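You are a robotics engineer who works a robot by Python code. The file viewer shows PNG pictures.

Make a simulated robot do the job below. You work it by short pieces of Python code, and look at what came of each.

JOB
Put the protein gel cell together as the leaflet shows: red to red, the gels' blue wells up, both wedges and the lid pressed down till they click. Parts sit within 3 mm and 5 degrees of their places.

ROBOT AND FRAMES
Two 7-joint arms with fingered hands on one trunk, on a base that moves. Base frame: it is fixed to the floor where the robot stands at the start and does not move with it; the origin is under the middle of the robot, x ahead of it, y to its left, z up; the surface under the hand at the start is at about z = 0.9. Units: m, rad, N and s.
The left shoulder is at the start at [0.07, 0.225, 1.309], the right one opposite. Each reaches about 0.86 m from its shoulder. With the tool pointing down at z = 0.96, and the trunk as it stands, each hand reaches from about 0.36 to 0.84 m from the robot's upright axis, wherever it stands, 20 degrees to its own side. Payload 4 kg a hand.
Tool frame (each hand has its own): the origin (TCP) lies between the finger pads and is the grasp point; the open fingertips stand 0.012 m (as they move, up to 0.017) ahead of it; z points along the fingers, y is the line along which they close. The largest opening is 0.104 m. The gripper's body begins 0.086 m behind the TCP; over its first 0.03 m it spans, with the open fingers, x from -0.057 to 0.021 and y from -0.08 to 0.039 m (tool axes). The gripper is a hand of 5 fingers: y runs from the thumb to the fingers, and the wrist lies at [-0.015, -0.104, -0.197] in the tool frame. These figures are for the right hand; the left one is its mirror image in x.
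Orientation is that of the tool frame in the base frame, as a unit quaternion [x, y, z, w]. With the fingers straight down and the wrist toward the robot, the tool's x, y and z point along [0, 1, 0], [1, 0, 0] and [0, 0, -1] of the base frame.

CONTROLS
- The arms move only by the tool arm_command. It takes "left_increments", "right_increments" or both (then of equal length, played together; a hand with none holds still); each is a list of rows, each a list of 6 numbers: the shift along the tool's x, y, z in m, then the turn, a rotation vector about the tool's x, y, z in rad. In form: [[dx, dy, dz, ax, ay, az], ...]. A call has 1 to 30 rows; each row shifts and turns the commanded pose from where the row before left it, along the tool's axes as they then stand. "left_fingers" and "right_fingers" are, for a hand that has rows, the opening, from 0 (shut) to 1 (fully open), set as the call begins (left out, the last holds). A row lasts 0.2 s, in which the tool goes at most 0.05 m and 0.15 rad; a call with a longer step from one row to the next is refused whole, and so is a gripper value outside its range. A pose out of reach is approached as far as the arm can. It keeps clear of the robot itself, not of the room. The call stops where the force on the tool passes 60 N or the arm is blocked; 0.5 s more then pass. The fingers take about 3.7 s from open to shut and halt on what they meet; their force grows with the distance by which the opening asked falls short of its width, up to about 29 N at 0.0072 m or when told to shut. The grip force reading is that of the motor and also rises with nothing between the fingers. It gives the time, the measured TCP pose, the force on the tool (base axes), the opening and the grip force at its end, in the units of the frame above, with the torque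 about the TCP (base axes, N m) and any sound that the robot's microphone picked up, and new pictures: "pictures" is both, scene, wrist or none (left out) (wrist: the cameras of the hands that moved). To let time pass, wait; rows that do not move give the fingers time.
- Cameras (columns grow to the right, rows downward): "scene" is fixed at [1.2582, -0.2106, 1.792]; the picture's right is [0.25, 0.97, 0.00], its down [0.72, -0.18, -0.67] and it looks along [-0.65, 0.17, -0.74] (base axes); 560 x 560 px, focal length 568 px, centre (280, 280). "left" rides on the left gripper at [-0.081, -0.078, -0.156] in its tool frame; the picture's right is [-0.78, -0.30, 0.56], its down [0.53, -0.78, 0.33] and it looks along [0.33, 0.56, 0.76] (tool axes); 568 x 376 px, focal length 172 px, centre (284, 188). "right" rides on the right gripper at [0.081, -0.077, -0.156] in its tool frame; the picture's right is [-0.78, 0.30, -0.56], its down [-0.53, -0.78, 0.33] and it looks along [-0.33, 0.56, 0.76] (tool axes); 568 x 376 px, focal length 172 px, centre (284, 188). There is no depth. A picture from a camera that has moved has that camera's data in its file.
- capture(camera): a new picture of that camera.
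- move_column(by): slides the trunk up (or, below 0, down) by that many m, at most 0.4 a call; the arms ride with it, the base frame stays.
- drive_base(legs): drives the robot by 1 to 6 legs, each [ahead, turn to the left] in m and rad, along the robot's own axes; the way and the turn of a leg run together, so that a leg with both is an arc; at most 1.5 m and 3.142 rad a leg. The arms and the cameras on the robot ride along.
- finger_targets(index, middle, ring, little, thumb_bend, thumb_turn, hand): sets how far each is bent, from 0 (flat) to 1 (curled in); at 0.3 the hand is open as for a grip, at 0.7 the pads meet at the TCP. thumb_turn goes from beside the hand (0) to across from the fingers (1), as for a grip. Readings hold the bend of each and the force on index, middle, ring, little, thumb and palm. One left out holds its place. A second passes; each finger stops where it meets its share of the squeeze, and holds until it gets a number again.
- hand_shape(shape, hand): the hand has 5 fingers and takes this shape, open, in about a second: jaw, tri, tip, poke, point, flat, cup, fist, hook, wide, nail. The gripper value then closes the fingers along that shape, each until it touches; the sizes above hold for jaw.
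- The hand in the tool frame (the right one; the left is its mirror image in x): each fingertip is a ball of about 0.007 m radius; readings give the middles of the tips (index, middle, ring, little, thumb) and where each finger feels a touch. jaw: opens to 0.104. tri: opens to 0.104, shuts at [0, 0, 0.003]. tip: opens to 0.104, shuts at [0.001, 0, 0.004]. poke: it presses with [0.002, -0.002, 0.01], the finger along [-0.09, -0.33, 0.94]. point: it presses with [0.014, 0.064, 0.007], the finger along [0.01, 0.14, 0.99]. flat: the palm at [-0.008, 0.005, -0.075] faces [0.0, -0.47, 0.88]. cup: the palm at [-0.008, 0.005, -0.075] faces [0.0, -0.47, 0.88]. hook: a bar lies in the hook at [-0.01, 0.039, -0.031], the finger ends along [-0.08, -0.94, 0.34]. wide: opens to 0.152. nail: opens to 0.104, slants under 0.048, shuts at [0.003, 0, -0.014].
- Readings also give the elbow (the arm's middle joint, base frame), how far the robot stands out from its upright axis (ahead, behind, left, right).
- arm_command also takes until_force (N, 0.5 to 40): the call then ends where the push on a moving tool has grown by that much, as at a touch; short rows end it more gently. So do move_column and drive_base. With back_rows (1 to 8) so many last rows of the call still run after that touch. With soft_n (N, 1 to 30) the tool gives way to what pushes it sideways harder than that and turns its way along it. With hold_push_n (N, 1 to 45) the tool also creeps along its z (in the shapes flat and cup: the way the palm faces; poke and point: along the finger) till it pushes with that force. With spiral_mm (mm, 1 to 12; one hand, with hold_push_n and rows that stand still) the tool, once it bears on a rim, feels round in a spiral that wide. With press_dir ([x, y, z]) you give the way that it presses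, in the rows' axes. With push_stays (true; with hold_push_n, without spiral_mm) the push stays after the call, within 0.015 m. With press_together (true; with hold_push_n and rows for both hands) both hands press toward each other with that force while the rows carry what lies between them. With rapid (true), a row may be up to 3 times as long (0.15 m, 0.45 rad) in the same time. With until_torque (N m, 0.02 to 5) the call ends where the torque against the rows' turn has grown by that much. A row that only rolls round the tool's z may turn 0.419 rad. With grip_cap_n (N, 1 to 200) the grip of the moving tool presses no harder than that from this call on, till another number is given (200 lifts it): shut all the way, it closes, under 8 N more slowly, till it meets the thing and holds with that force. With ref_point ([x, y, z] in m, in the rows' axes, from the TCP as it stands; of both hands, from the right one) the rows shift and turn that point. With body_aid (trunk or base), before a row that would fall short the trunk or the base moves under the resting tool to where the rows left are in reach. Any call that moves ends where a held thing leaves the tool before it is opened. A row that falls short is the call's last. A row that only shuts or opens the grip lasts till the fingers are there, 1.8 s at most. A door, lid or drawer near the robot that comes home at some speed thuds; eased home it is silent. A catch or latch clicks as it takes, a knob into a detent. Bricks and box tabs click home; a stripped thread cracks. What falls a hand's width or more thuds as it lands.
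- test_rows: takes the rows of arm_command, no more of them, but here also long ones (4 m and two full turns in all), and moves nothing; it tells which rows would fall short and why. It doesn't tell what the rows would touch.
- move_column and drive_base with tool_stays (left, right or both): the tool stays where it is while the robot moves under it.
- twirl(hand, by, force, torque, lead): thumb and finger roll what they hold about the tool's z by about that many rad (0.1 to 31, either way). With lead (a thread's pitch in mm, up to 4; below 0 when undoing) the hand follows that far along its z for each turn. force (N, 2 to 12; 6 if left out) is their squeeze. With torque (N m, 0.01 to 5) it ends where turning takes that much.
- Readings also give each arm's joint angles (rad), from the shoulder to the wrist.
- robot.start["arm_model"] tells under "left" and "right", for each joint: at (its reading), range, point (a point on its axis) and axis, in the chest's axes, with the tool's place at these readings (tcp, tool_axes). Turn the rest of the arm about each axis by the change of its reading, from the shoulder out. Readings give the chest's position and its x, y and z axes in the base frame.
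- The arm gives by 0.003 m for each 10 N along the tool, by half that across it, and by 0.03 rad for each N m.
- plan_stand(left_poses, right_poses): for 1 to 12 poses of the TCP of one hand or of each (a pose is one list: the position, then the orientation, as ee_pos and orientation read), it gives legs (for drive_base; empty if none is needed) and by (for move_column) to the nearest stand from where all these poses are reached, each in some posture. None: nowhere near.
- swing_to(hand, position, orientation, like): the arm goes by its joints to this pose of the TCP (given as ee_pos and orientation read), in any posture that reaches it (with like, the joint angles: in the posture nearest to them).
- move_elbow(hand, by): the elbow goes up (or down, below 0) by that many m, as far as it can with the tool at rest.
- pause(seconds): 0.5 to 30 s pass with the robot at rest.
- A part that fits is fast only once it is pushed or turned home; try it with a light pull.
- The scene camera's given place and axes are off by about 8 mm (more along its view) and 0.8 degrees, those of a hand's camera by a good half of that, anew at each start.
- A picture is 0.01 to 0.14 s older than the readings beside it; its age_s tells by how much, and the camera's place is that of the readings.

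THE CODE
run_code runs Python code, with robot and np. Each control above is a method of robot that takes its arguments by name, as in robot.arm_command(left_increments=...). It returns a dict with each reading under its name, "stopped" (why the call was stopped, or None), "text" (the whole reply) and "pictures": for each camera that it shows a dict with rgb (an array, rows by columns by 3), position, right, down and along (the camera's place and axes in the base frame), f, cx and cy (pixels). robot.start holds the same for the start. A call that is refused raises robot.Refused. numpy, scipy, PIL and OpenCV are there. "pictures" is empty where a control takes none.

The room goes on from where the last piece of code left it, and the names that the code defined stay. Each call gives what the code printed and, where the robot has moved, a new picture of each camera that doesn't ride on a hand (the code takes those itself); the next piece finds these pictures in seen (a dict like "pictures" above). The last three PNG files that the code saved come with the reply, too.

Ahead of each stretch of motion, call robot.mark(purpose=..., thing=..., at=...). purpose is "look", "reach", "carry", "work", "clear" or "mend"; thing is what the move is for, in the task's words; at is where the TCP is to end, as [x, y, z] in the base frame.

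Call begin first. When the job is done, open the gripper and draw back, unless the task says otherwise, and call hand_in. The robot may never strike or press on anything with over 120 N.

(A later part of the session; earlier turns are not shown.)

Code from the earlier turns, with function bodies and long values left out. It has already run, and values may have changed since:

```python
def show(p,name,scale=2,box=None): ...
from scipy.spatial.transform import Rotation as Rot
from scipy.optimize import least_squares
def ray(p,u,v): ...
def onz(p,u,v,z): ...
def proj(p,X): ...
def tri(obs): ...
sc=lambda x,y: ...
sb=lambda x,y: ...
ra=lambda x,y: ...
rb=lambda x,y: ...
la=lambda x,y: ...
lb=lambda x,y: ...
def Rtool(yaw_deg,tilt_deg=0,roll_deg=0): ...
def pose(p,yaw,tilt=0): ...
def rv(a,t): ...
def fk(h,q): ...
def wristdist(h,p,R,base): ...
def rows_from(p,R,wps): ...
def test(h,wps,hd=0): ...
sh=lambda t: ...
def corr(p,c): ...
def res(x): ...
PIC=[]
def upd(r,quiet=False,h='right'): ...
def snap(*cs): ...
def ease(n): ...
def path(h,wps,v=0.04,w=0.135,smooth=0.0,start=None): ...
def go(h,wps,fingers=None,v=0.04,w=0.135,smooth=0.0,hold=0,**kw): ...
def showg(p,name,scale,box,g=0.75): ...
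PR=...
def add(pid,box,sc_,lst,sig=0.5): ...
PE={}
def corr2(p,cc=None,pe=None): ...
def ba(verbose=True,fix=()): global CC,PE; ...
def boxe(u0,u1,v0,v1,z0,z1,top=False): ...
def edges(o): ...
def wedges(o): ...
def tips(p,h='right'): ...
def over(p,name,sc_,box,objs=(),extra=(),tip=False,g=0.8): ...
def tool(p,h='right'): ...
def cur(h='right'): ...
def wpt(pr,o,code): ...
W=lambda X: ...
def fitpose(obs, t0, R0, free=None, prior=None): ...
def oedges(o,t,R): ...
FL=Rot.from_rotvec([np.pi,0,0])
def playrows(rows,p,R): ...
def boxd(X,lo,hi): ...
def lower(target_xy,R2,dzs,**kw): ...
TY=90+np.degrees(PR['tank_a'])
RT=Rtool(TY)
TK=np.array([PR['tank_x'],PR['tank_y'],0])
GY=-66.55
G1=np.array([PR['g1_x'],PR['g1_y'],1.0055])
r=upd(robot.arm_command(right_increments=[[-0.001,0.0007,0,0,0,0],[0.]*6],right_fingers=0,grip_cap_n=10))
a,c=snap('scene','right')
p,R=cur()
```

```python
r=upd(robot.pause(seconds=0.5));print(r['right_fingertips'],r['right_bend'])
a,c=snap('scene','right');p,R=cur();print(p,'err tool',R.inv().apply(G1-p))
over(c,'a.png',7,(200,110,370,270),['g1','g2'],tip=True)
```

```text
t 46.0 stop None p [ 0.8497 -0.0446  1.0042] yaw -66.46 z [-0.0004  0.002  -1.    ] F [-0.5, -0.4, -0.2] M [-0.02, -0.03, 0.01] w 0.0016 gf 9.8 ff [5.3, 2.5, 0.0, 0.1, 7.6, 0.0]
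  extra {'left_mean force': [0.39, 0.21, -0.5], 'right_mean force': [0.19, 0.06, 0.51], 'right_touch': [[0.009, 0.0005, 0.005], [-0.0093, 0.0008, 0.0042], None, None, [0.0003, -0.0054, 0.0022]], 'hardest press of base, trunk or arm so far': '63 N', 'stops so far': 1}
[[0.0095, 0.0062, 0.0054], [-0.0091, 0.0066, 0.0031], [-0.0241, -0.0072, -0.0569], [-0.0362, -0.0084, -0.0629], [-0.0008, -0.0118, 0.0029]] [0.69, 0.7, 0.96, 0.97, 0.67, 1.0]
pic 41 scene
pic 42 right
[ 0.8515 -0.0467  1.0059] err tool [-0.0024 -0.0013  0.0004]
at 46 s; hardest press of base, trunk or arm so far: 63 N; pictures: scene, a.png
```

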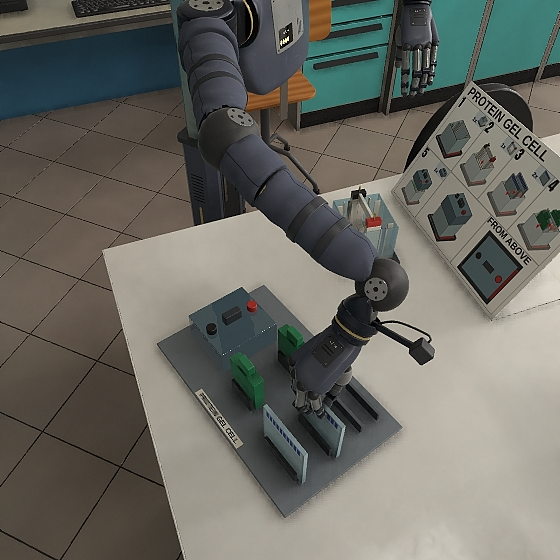

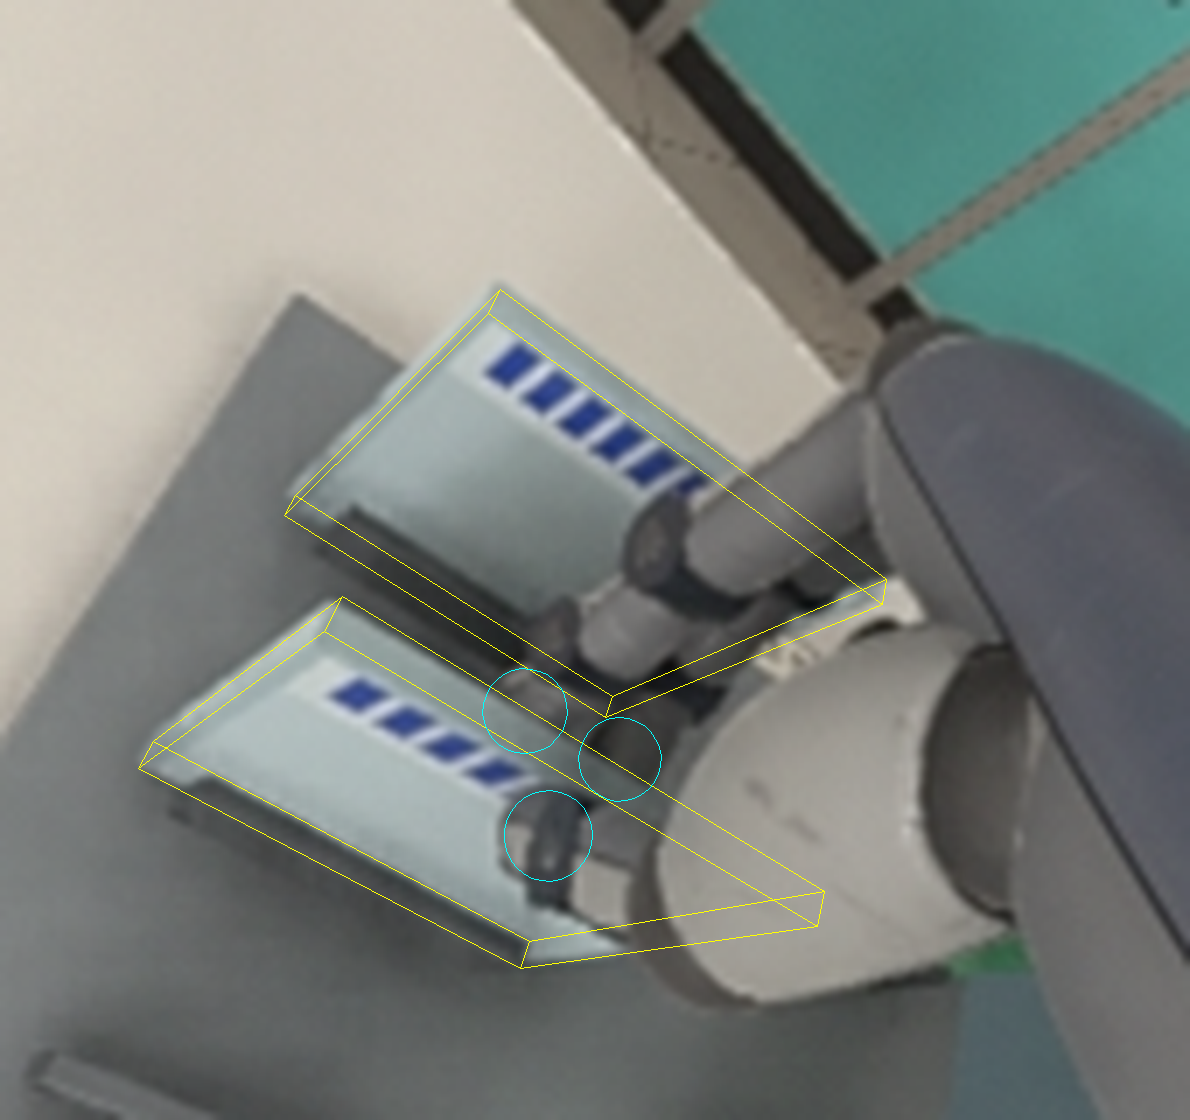

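```python
VT=np.array([-np.sin(PR['tank_a']),np.cos(PR['tank_a']),0]);UT=np.array([VT[1],-VT[0],0])
S1=TK+0.023*VT;S2=TK-0.023*VT
robot.mark(purpose='carry',thing='first gel',at=[float(S1[0]),float(S1[1]),1.022])
p,R=cur();rel=R.inv().apply([PR['g1_x'],PR['g1_y'],PR['yz']]-p)
r=go('right',[(p+[0,0,0.05],R)],v=0.015)
print(r['right_fingertips'])
a,c=snap('scene','right');p,R=cur();print(p,rel)
E=oedges('g1',p+R.apply(rel),R*FL)
over(c,'a.png',7,(200,140,370,270),[],[E],tip=True);over(a,'b.png',8,(275,350,370,470),[],[E])
```

```text
t 47.4 stop None p [ 0.8495 -0.0455  1.0549] yaw -66.35 z [ 0.0015  0.0024 -1.    ] F [-0.5, 0.3, -0.5] M [0.0, 0.02, -0.02] w 0.0014 gf 9.7 ff [5.4, 3.8, 0.1, 0.0, 9.3, 0.0]
  extra {'right_touch': [[0.0084, 0.0006, 0.0057], [-0.0088, 0.0008, 0.0031], None, None, [0.0007, -0.006, 0.0033]], "right joints allow a turn about the tool's z of": [0.349, -2.443], 'hardest press of base, trunk or arm so far': '63 N', 'stops so far': 1}
[[0.0087, 0.0053, 0.005], [-0.0091, 0.0066, 0.0031], [-0.0256, -0.0056, -0.0649], [-0.0374, -0.0054, -0.0706], [-0.0008, -0.0118, 0.0029]]
pic 43 scene
pic 44 right
[ 0.8517 -0.047   1.055 ] [-0.0025 -0.0013  0.0966]
at 47 s; hardest press of base, trunk or arm so far: 63 N; pictures: scene, a.png, b.png
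```

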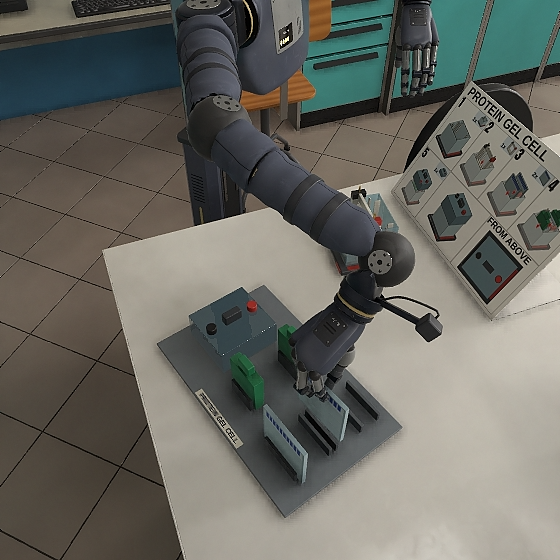

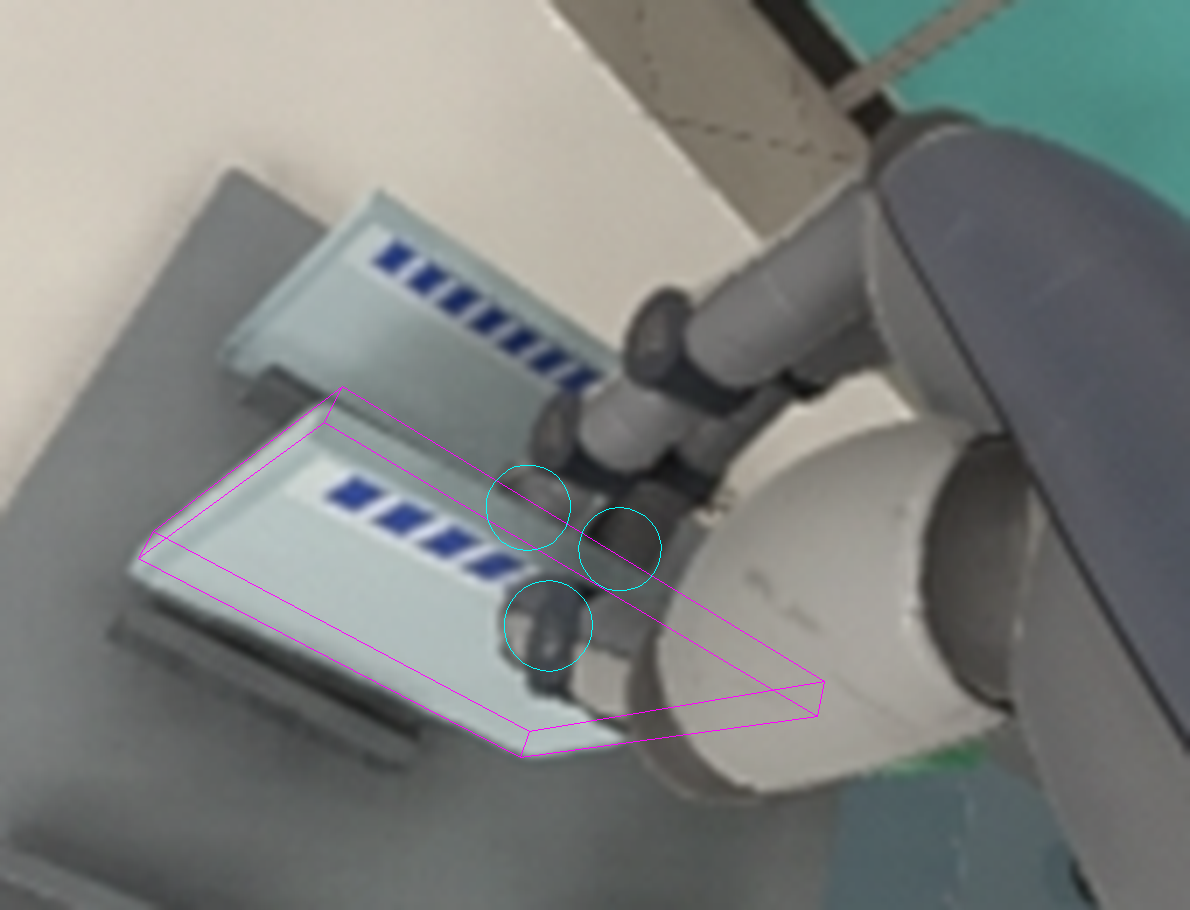

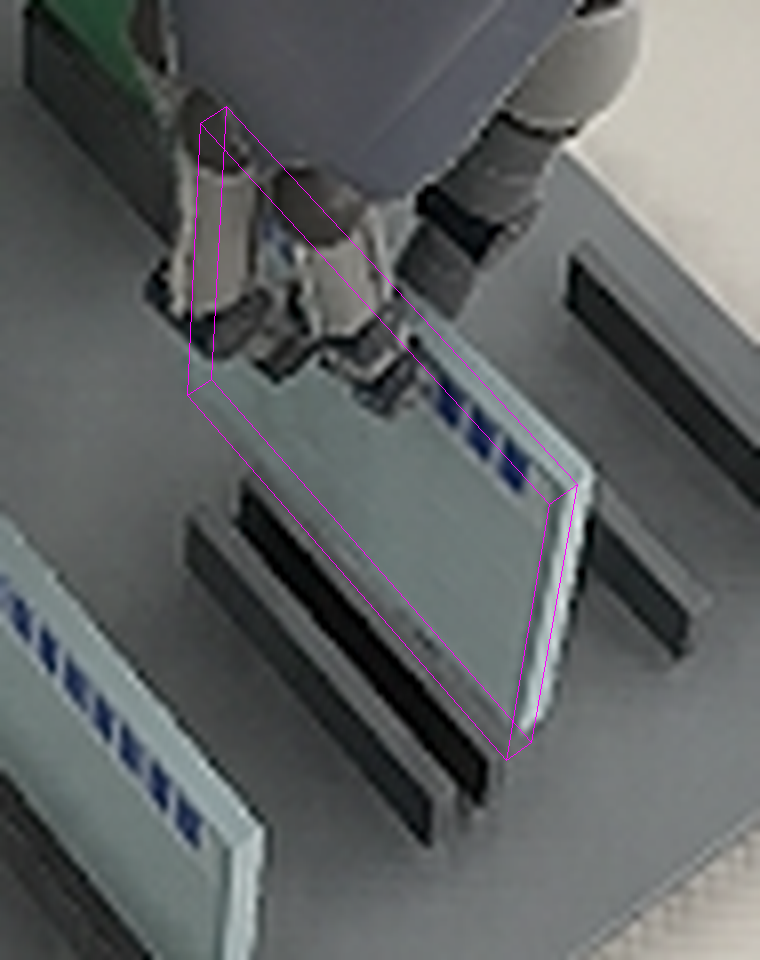

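```python
Rrel=Rot.from_rotvec([0,0,np.radians(-2)])*FL;rel=np.array([-0.0025,-0.0028,0.0966])
def tool_for(t,Robj,rel,Rrel):
    R=Robj*Rrel.inv();return t-R.apply(rel),R
p,R=cur();p2,R2=tool_for(S1+[0,0,1.034],RT*FL,rel,Rrel)
r=go('right',[(p+[-0.012,0.01,0.085],Rtool(-58)),(p2+[0,0,0.035],R2),(p2,R2)],v=0.03,w=0.14,smooth=0.6)
print(r['right_elbow'],r['right_fingertips'])
a,b,c=snap('scene','left','right');p,R=cur();print(p,p2)
E=oedges('g1',p+R.apply(rel),R*Rrel)
over(c,'a.png',10,(200,170,320,285));over(a,'b.png',11,(325,140,410,240));over(b,'c.png',12,(270,65,370,165))
```

```text
t 52.7 stop None p [0.4369 0.1927 1.1297] yaw 88.97 z [-0.0001 -0.006  -1.    ] F [-0.1, 0.1, -1.7] M [-0.04, 0.01, 0.0] w 0.0012 gf 9.9 ff [6.2, 3.8, 0.1, 0.0, 10.0, 0.1]
  extra {'right_touch': [[0.0101, -0.0001, 0.0038], [-0.01, 0.002, 0.0039], None, None, [0.0006, -0.0059, 0.0026]], "right joints allow a turn about the tool's z of": [2.793, -3.491], 'hardest press of base, trunk or arm so far': '63 N', 'stops so far': 1}
[0.5228, -0.212, 1.3465] [[0.0104, 0.0047, 0.0042], [-0.0089, 0.0069, 0.0039], [-0.025, -0.0053, -0.0651], [-0.0374, -0.0054, -0.0706], [-0.0008, -0.0118, 0.0029]]
pic 45 scene
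pic 46 left
pic 47 right
[0.4375 0.1899 1.1303] [0.4396 0.1918 1.1306]
at 53 s; hardest press of base, trunk or arm so far: 63 N; pictures: scene, a.png, b.png, c.png
```

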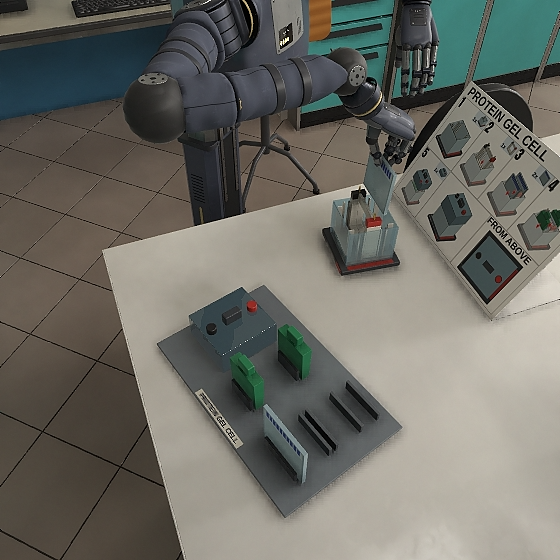

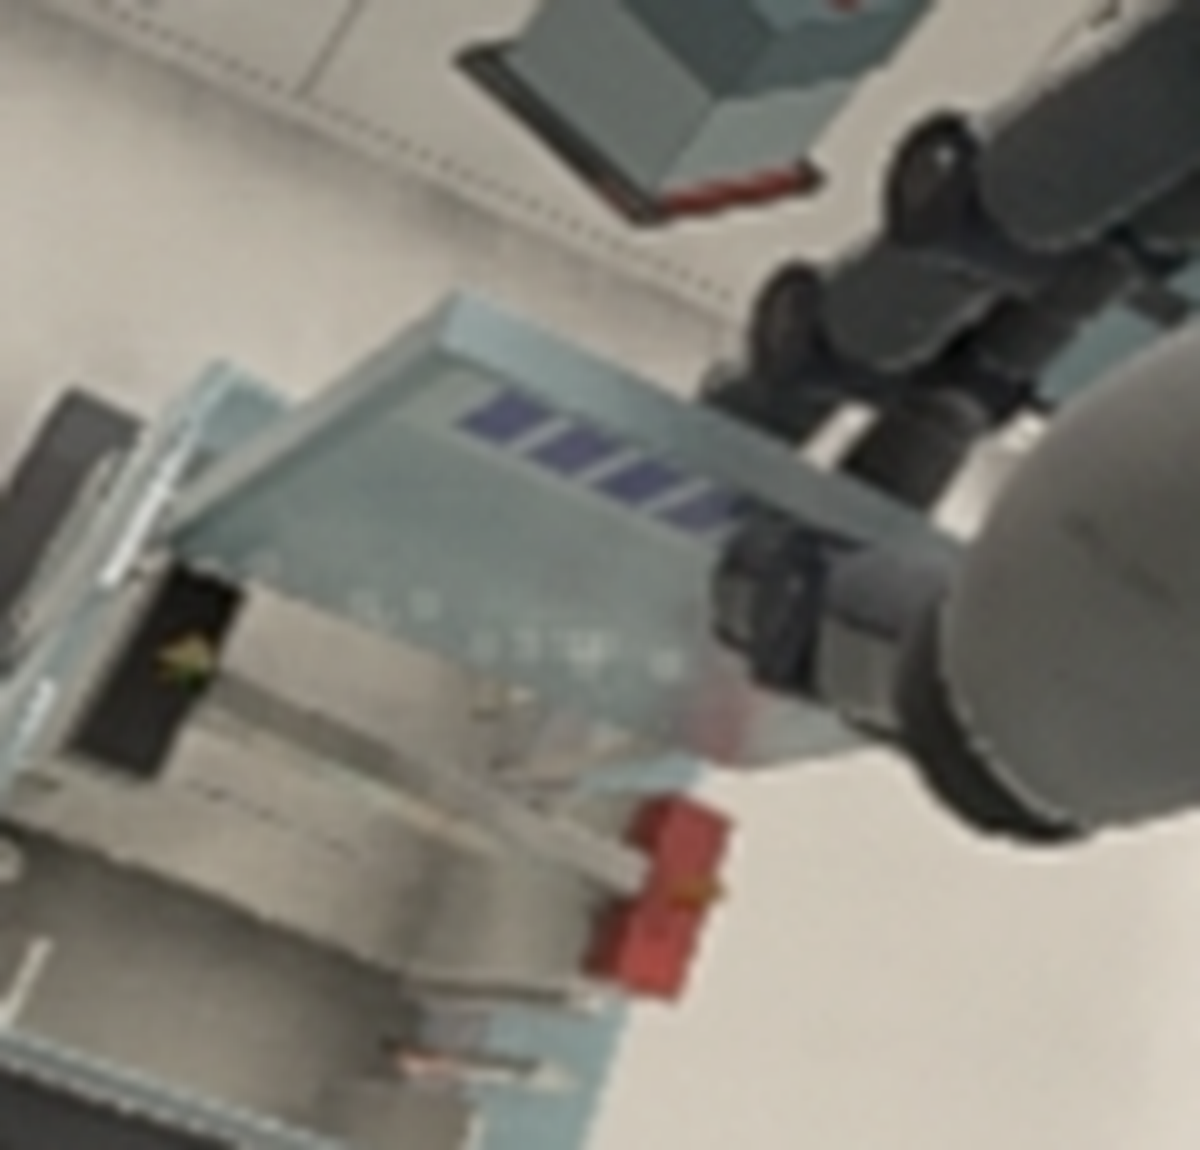

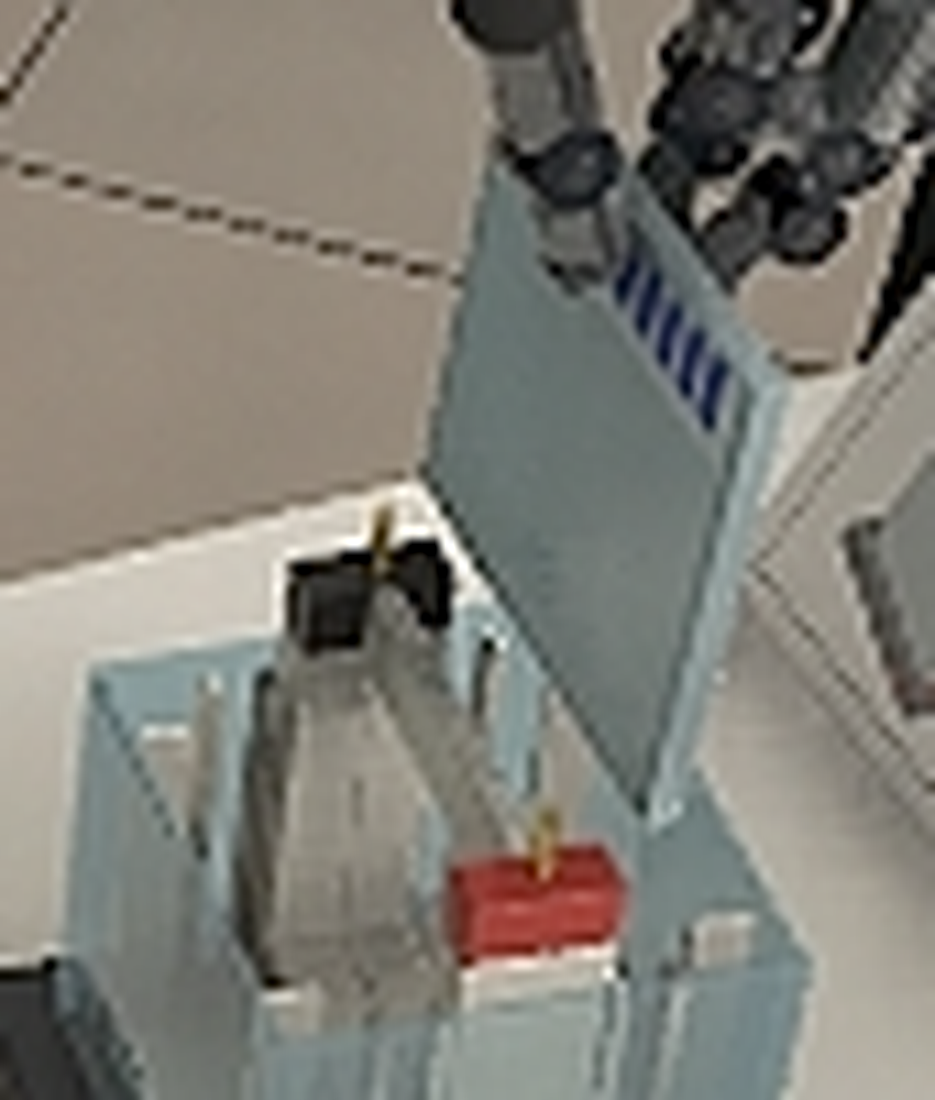

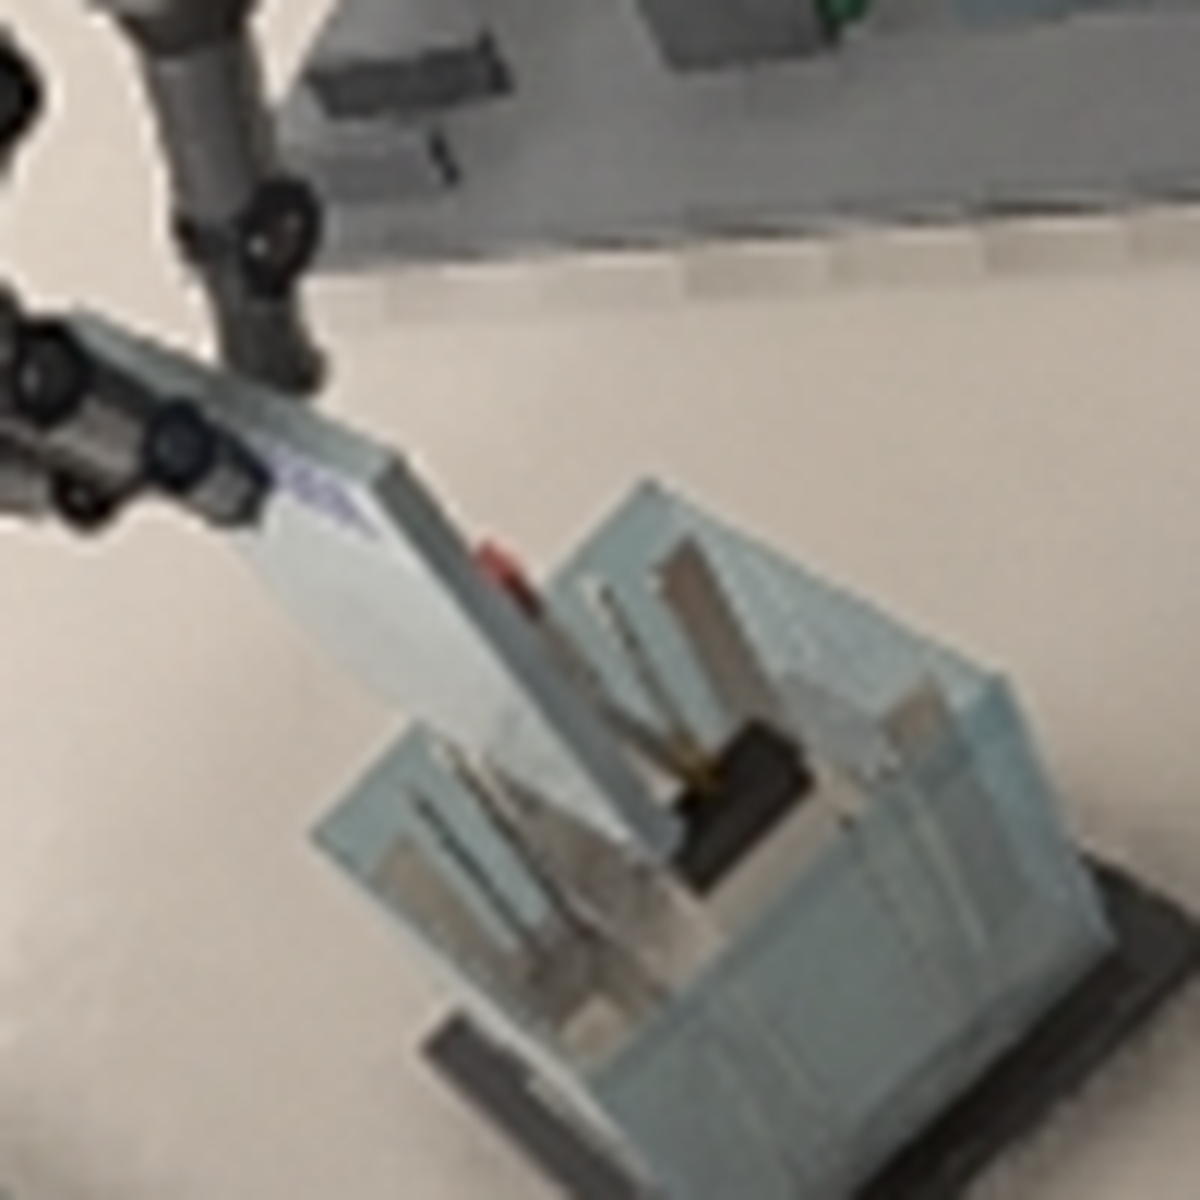

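```python
def fitpe(pid,box,s,l):
    X=np.array([wpt(PR,'tank',compile('('+e+')','e','eval')) for e,_,_ in l]);uv=np.array([[box[0]+x/s,box[1]+y/s] for _,x,y in l])
    f=lambda x:np.r_[((proj(corr2(PIC[pid],None,{pid:x}),X)-uv)/0.35).ravel(),x[:3]/0.0006,x[3:]/0.0015]
    q=least_squares(f,np.zeros(6),x_scale=0.001);PE[pid]=q.x;print('pe',pid,q.x,np.round(f(np.zeros(6))[:-6]*.35,1),np.round(q.fun[:-6]*.35,1))
fitpe(47,(200,170),10,[('-ta,tb,tz',222,357),('-ba,bb,bz',73,385)])
fitpe(46,(270,65),12,[('ta,-tb,tz',650,475),('ta,tb,tz',306,835),('-ta,-tb,tz',1008,677),('ba,bb,bz',417,1047)])
tg,Rgel=fitpose([(47,(200,170),10,[('ga,-gb,gz',460,288),('ga,gb,gz',436,340),('ga,gb,yz',168,543),('-ga,gb,yz',728,770)]),
(45,(325,140),11,[('ga,gb,yz',418,470),('-ga,gb,yz',643,826),('-ga,-gb,yz',680,815),('-ga,gb,gz',757,390),('-ga,-gb,gz',792,378)]),
(46,(270,65),12,[('ga,gb,gz',398,449),('ga,-gb,gz',368,484),('ga,-gb,yz',660,870),('ga,gb,yz',688,845),('-ga,gb,gz',80,305)])],S1+[0,0,1.034],RT*FL,free=dict(gb=0.0033))
p,R=cur();rel=R.inv().apply(tg-p);Rrel=R.inv()*Rgel;print('rel',rel,np.degrees((Rrel*FL).as_rotvec()),'slot',S1)
E=oedges('g1',tg,Rgel)
over(PIC[47],'a.png',10,(200,170,320,285),['tank'],[E]);over(PIC[45],'b.png',11,(325,140,410,240),['tank'],[E])
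```

```text
pe 47 [-0.     -0.0002  0.      0.0004 -0.      0.0002] [ 0.  -0.2 -0.  -0.3] [ 0.  -0.  -0.  -0.1]
pe 46 [ 0.0006 -0.0001 -0.0003  0.0004  0.0018  0.0005] [ 0.5 -0.3  0.6 -0.1  1.2 -0.1  0.7 -0. ] [-0.1 -0.2  0.  -0.   0.5  0.   0.1  0.1]
res [ 0.2 -0.4  0.5  0.  -1.5 -0.2  0.3 -0.7 -0.   1.5  0.1  0.3 -0.2  0.7 -0.4 -0.5 -0.4  0.   0.3 -0.2  0.2  0.1  0.2  0.2  0.  -0.2 -0.5 -0.2]
t [0.4363 0.185  1.0345] ypr [-174.9098   -1.4079    2.0269] {'gb': np.float64(0.003279478679277949)} sd [0.0005 0.0003 0.0003 0.0042 0.0042 0.0047 0.0002]
rel [ 0.001  -0.0043  0.0959] [ 1.7402  1.2182 -6.2365] slot [0.4421 0.1889 0.    ]
at 53 s; hardest press of base, trunk or arm so far: 63 N; pictures: a.png, b.png
```

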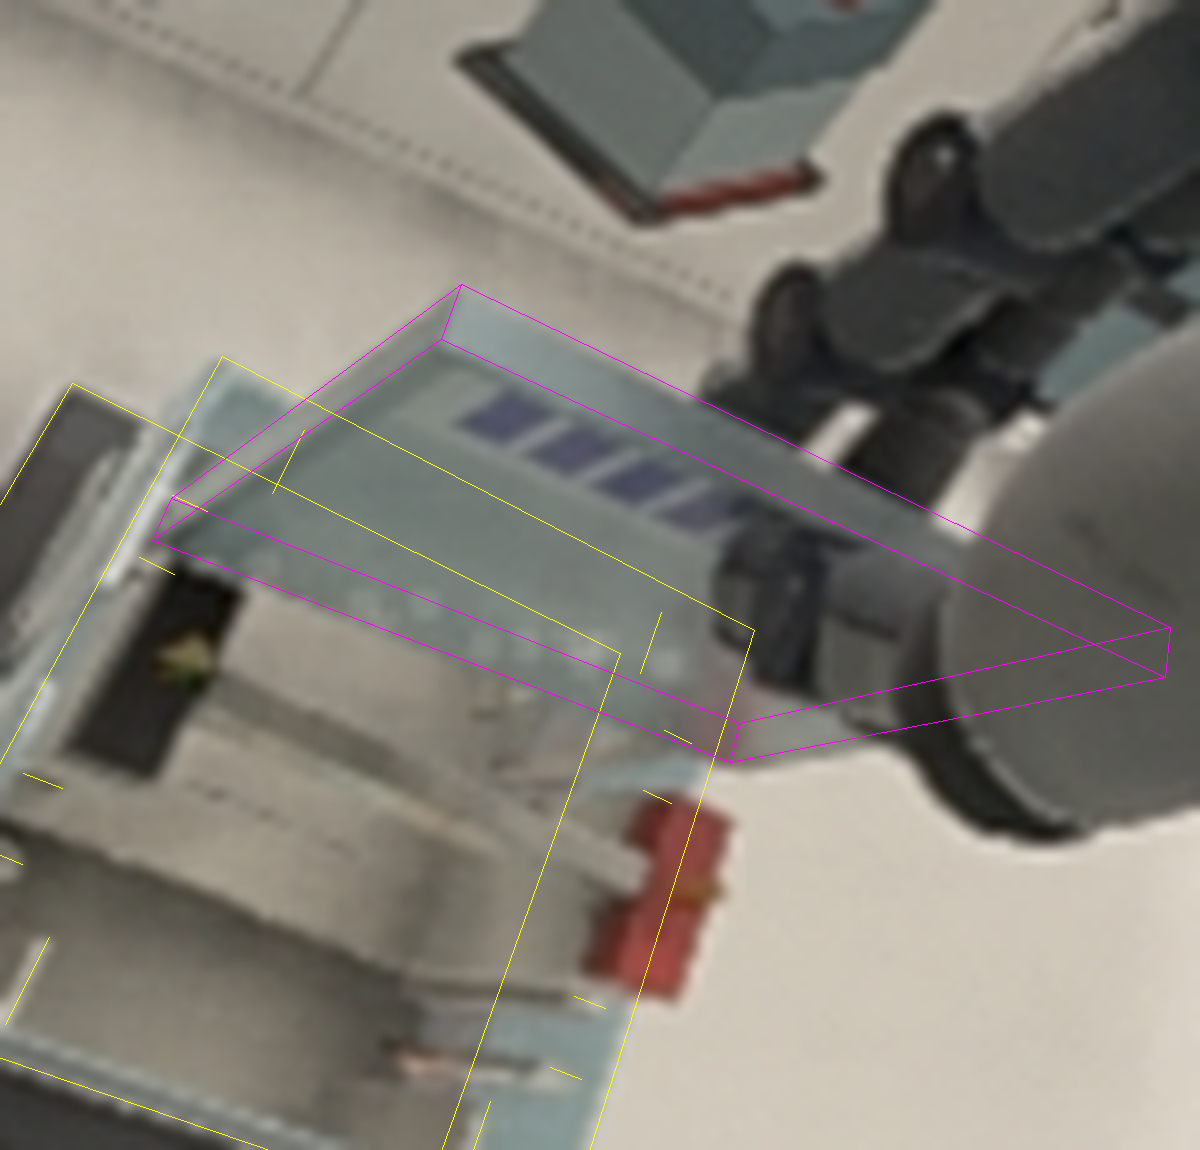

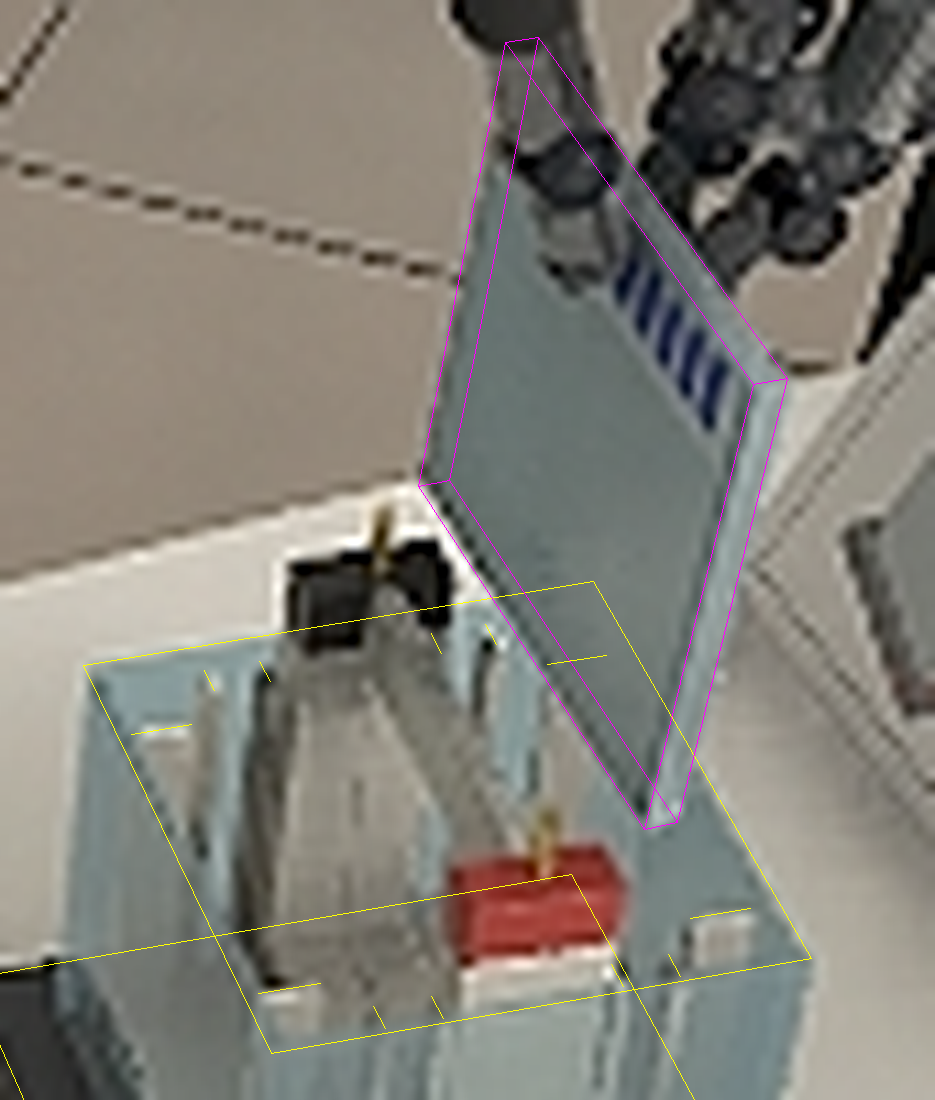

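```python
PR['gc']=0.0485;PR['gd']=0.003
tg,Rgel=fitpose([(47,(200,170),10,[('ga,-gb,gz',460,288),('ga,gb,gz',436,340),('gc,gd,yz',168,543),('-gc,gd,yz',728,770)]),
(45,(325,140),11,[('gc,gd,yz',418,470),('-gc,gd,yz',643,826),('-gc,-gd,yz',680,815),('-ga,gb,gz',757,390),('-ga,-gb,gz',792,378)]),
(46,(270,65),12,[('ga,gb,gz',398,449),('ga,-gb,gz',368,484),('gc,-gd,yz',660,870),('gc,gd,yz',688,845),('-ga,gb,gz',80,305)])],S1+[0,0,1.034],RT*FL,free=dict(gc=0.0485,gd=0.003))
p,R=cur();rel=R.inv().apply(tg-p);Rrel=R.inv()*Rgel;print('rel',rel,np.degrees((Rrel*FL).as_rotvec()))
Rrel=Rot.from_rotvec([0,0,np.radians(-1.0)])*Rrel
p2,R2=tool_for(S1+[0,0,1.010],RT*FL,rel,Rrel)
r=go('right',[(p2+[0,0,0.02],R2),(p2,R2)],v=0.01,w=0.06)
print(r['right_fingertips'])
a,b,c=snap('scene','left','right');p,R=cur();print(p,p2)
E=oedges('g1',p+R.apply(rel),R*Rrel)
over(c,'a.png',10,(200,170,320,285));over(a,'b.png',11,(325,150,410,250));over(b,'c.png',12,(275,70,375,170))
```

```text
res [ 0.1 -0.3  0.5  0.  -1.   0.1 -0.1 -0.8  0.1  1.8 -0.   0.1 -0.2  0.4 -0.3 -0.5 -0.4  0.   0.3 -0.2  0.3  0.1 -0.1  0.2 -0.2 -0.4 -0.5 -0.1]
t [0.4364 0.1852 1.0344] ypr [-174.8704   -1.3795    1.923 ] {'gc': np.float64(0.049197884521558426), 'gd': np.float64(0.003534405642891597)} sd [0.0004 0.0004 0.0003 0.0045 0.0041 0.0047 0.0004 0.0004]
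rel [ 0.001  -0.0041  0.096 ] [ 1.6354  1.1947 -6.2742]
t 54.2 stop None p [0.4416 0.1937 1.1083] yaw 83.59 z [ 0.0157  0.0292 -0.9995] F [-0.7, -0.5, 0.2] M [0.01, 0.01, -0.03] w 0.0012 gf 10.1 ff [6.3, 3.5, 0.0, 0.0, 9.9, 0.1]
  extra {'right_touch': [[0.0081, 0.0, 0.004], [-0.0083, 0.0019, 0.0035], None, None, [0.001, -0.0059, 0.0041]], "right joints allow a turn about the tool's z of": [2.094, -3.665], 'hardest press of base, trunk or arm so far': '63 N', 'stops so far': 1}
[[0.0084, 0.0053, 0.0049], [-0.0089, 0.0069, 0.0039], [-0.025, -0.0053, -0.0651], [-0.0374, -0.0054, -0.0706], [-0.0008, -0.0118, 0.0029]]
pic 48 scene
pic 49 left
pic 50 right
[0.4411 0.1903 1.1077] [0.4414 0.1902 1.1061]
at 54 s; hardest press of base, trunk or arm so far: 63 N; pictures: scene, a.png, b.png, c.png
```

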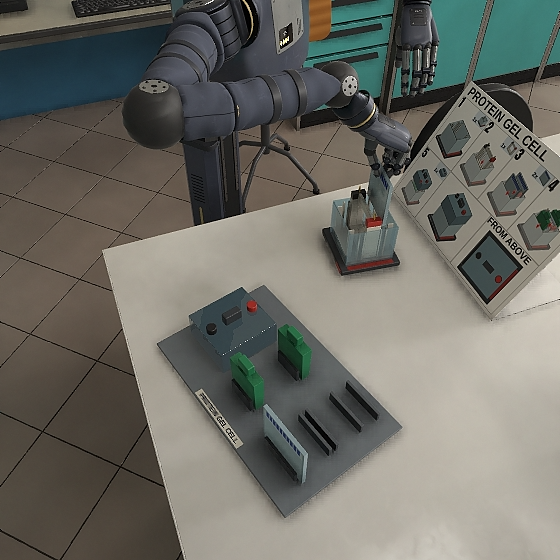

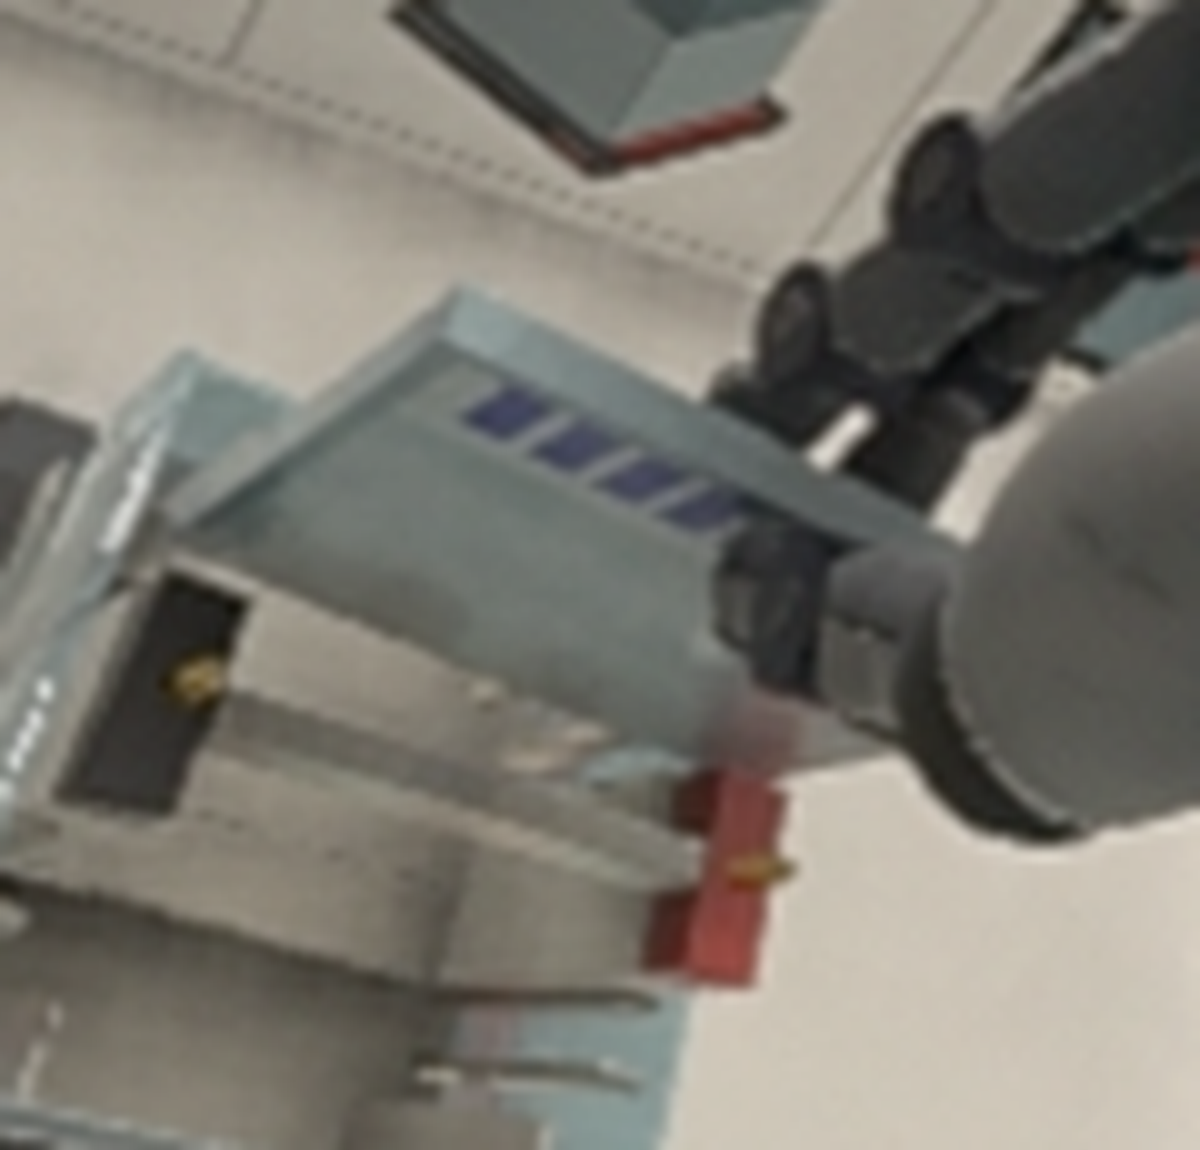

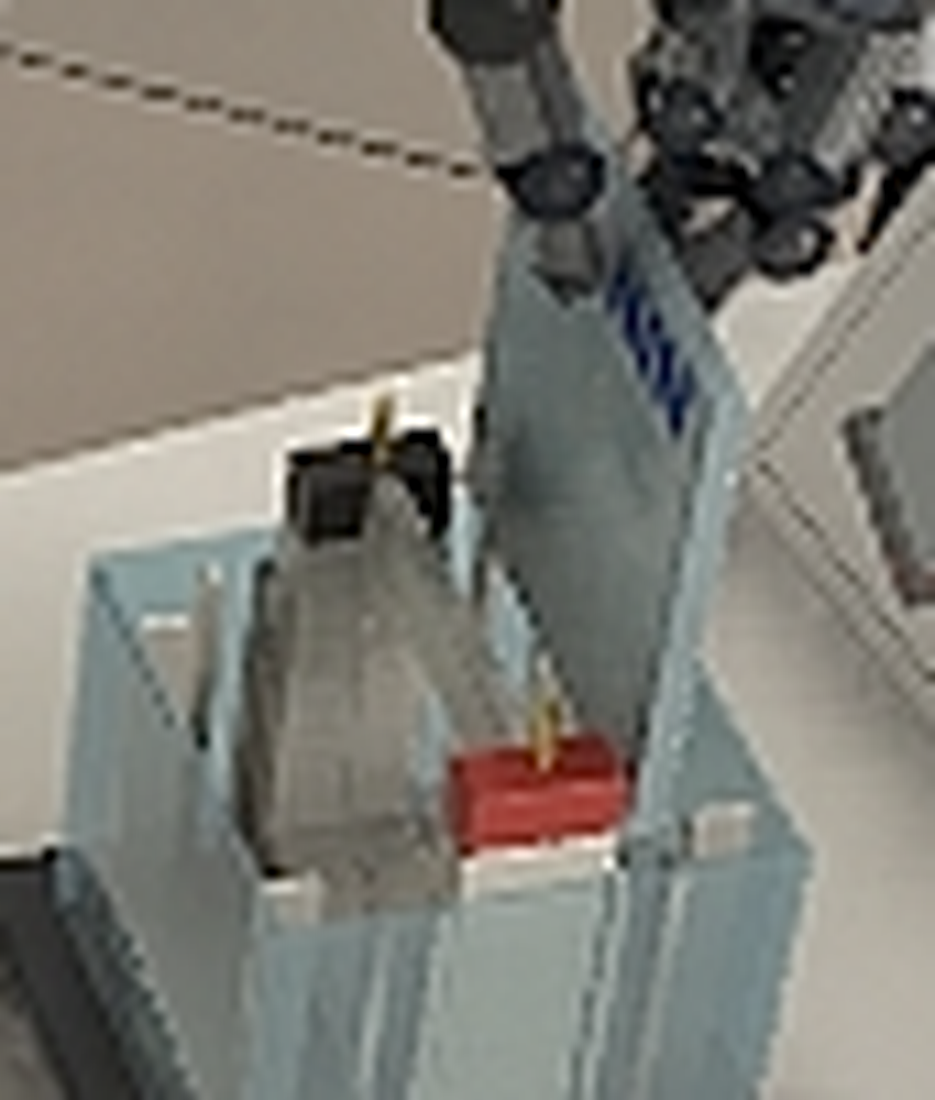

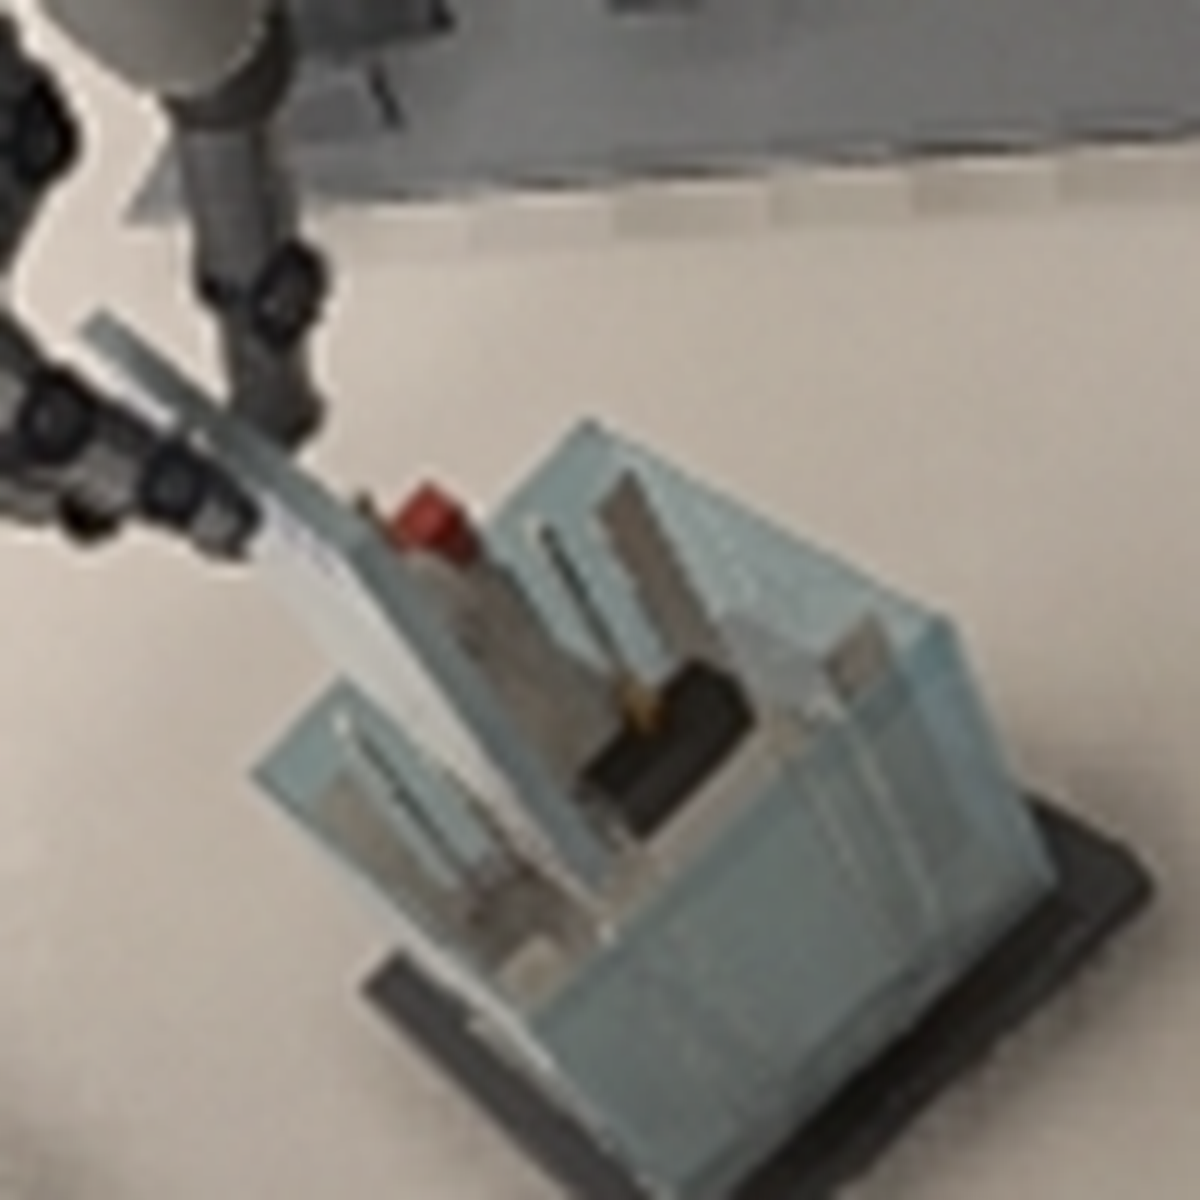

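```python
fitpe(50,(200,170),10,[('-ta,tb,tz',182,345),('-ba,bb,bz',8,396)])
fitpe(49,(275,70),12,[('ta,-tb,tz',590,415),('ta,tb,tz',246,775),('-ta,-tb,tz',950,617),('ba,bb,bz',357,987)])
tg,Rgel=fitpose([(50,(200,170),10,[('ga,-gb,gz',462,283),('ga,gb,gz',440,336),('ga,gb,gh',172,535)]),
(48,(325,150),11,[('ga,gb,gh',468,520),('-ga,-gb,gh',672,815),('-ga,gb,gz',718,418),('-ga,-gb,gz',751,408)]),
(49,(275,70),12,[('ga,gb,gz',377,530),('ga,-gb,gz',345,562),('ga,-gb,gh',600,895),('-ga,gb,gz',100,305),('-ga,-gb,gz',75,333)])],S1+[0,0,1.01],RT*FL,free=dict(gh=0.911))
p,R=cur();rel2=R.inv().apply(tg-p);Rrel2=R.inv()*Rgel;print('rel',rel2,np.degrees((Rrel2*FL).as_rotvec()),S1)
E=oedges('g1',tg,Rgel)
over(PIC[50],'a.png',10,(200,170,320,285),['tank'],[E]);over(PIC[48],'b.png',11,(325,150,410,250),['tank'],[E]);over(PIC[49],'c.png',12,(275,70,375,170),['tank'],[E])
```

```text
pe 50 [0.0004 0.     0.0001 0.0001 0.0006 0.0001] [ 0.8  0.2  0.2 -0.3] [ 0.3  0.2 -0.2 -0.2]
pe 49 [ 0.0006 -0.0001 -0.0003  0.0006  0.0019  0.0005] [ 0.6 -0.4  0.6 -0.2  1.1 -0.2  0.7 -0.1] [-0.  -0.2  0.  -0.   0.4  0.   0.2  0.1]
res [ 0.2  0.2  0.3  0.3 -0.   0.2 -0.2 -2.9 -0.2  1.1 -0.4 -1.  -0.1 -0.6  0.1  0.2  0.2  0.2 -1.3  0.4 -0.   0.5 -0.1  0.4]
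t [0.4441 0.1892 1.0096] ypr [178.5004   0.3826  -0.011 ] {'gh': np.float64(0.9124379224909756)} sd [0.0006 0.0005 0.0005 0.0056 0.0053 0.0051 0.0014]
rel [-0.0019 -0.0039  0.098 ] [ 1.8233  0.4395 -4.9987] [0.4421 0.1889 0.    ]
at 54 s; hardest press of base, trunk or arm so far: 63 N; pictures: a.png, b.png, c.png
```

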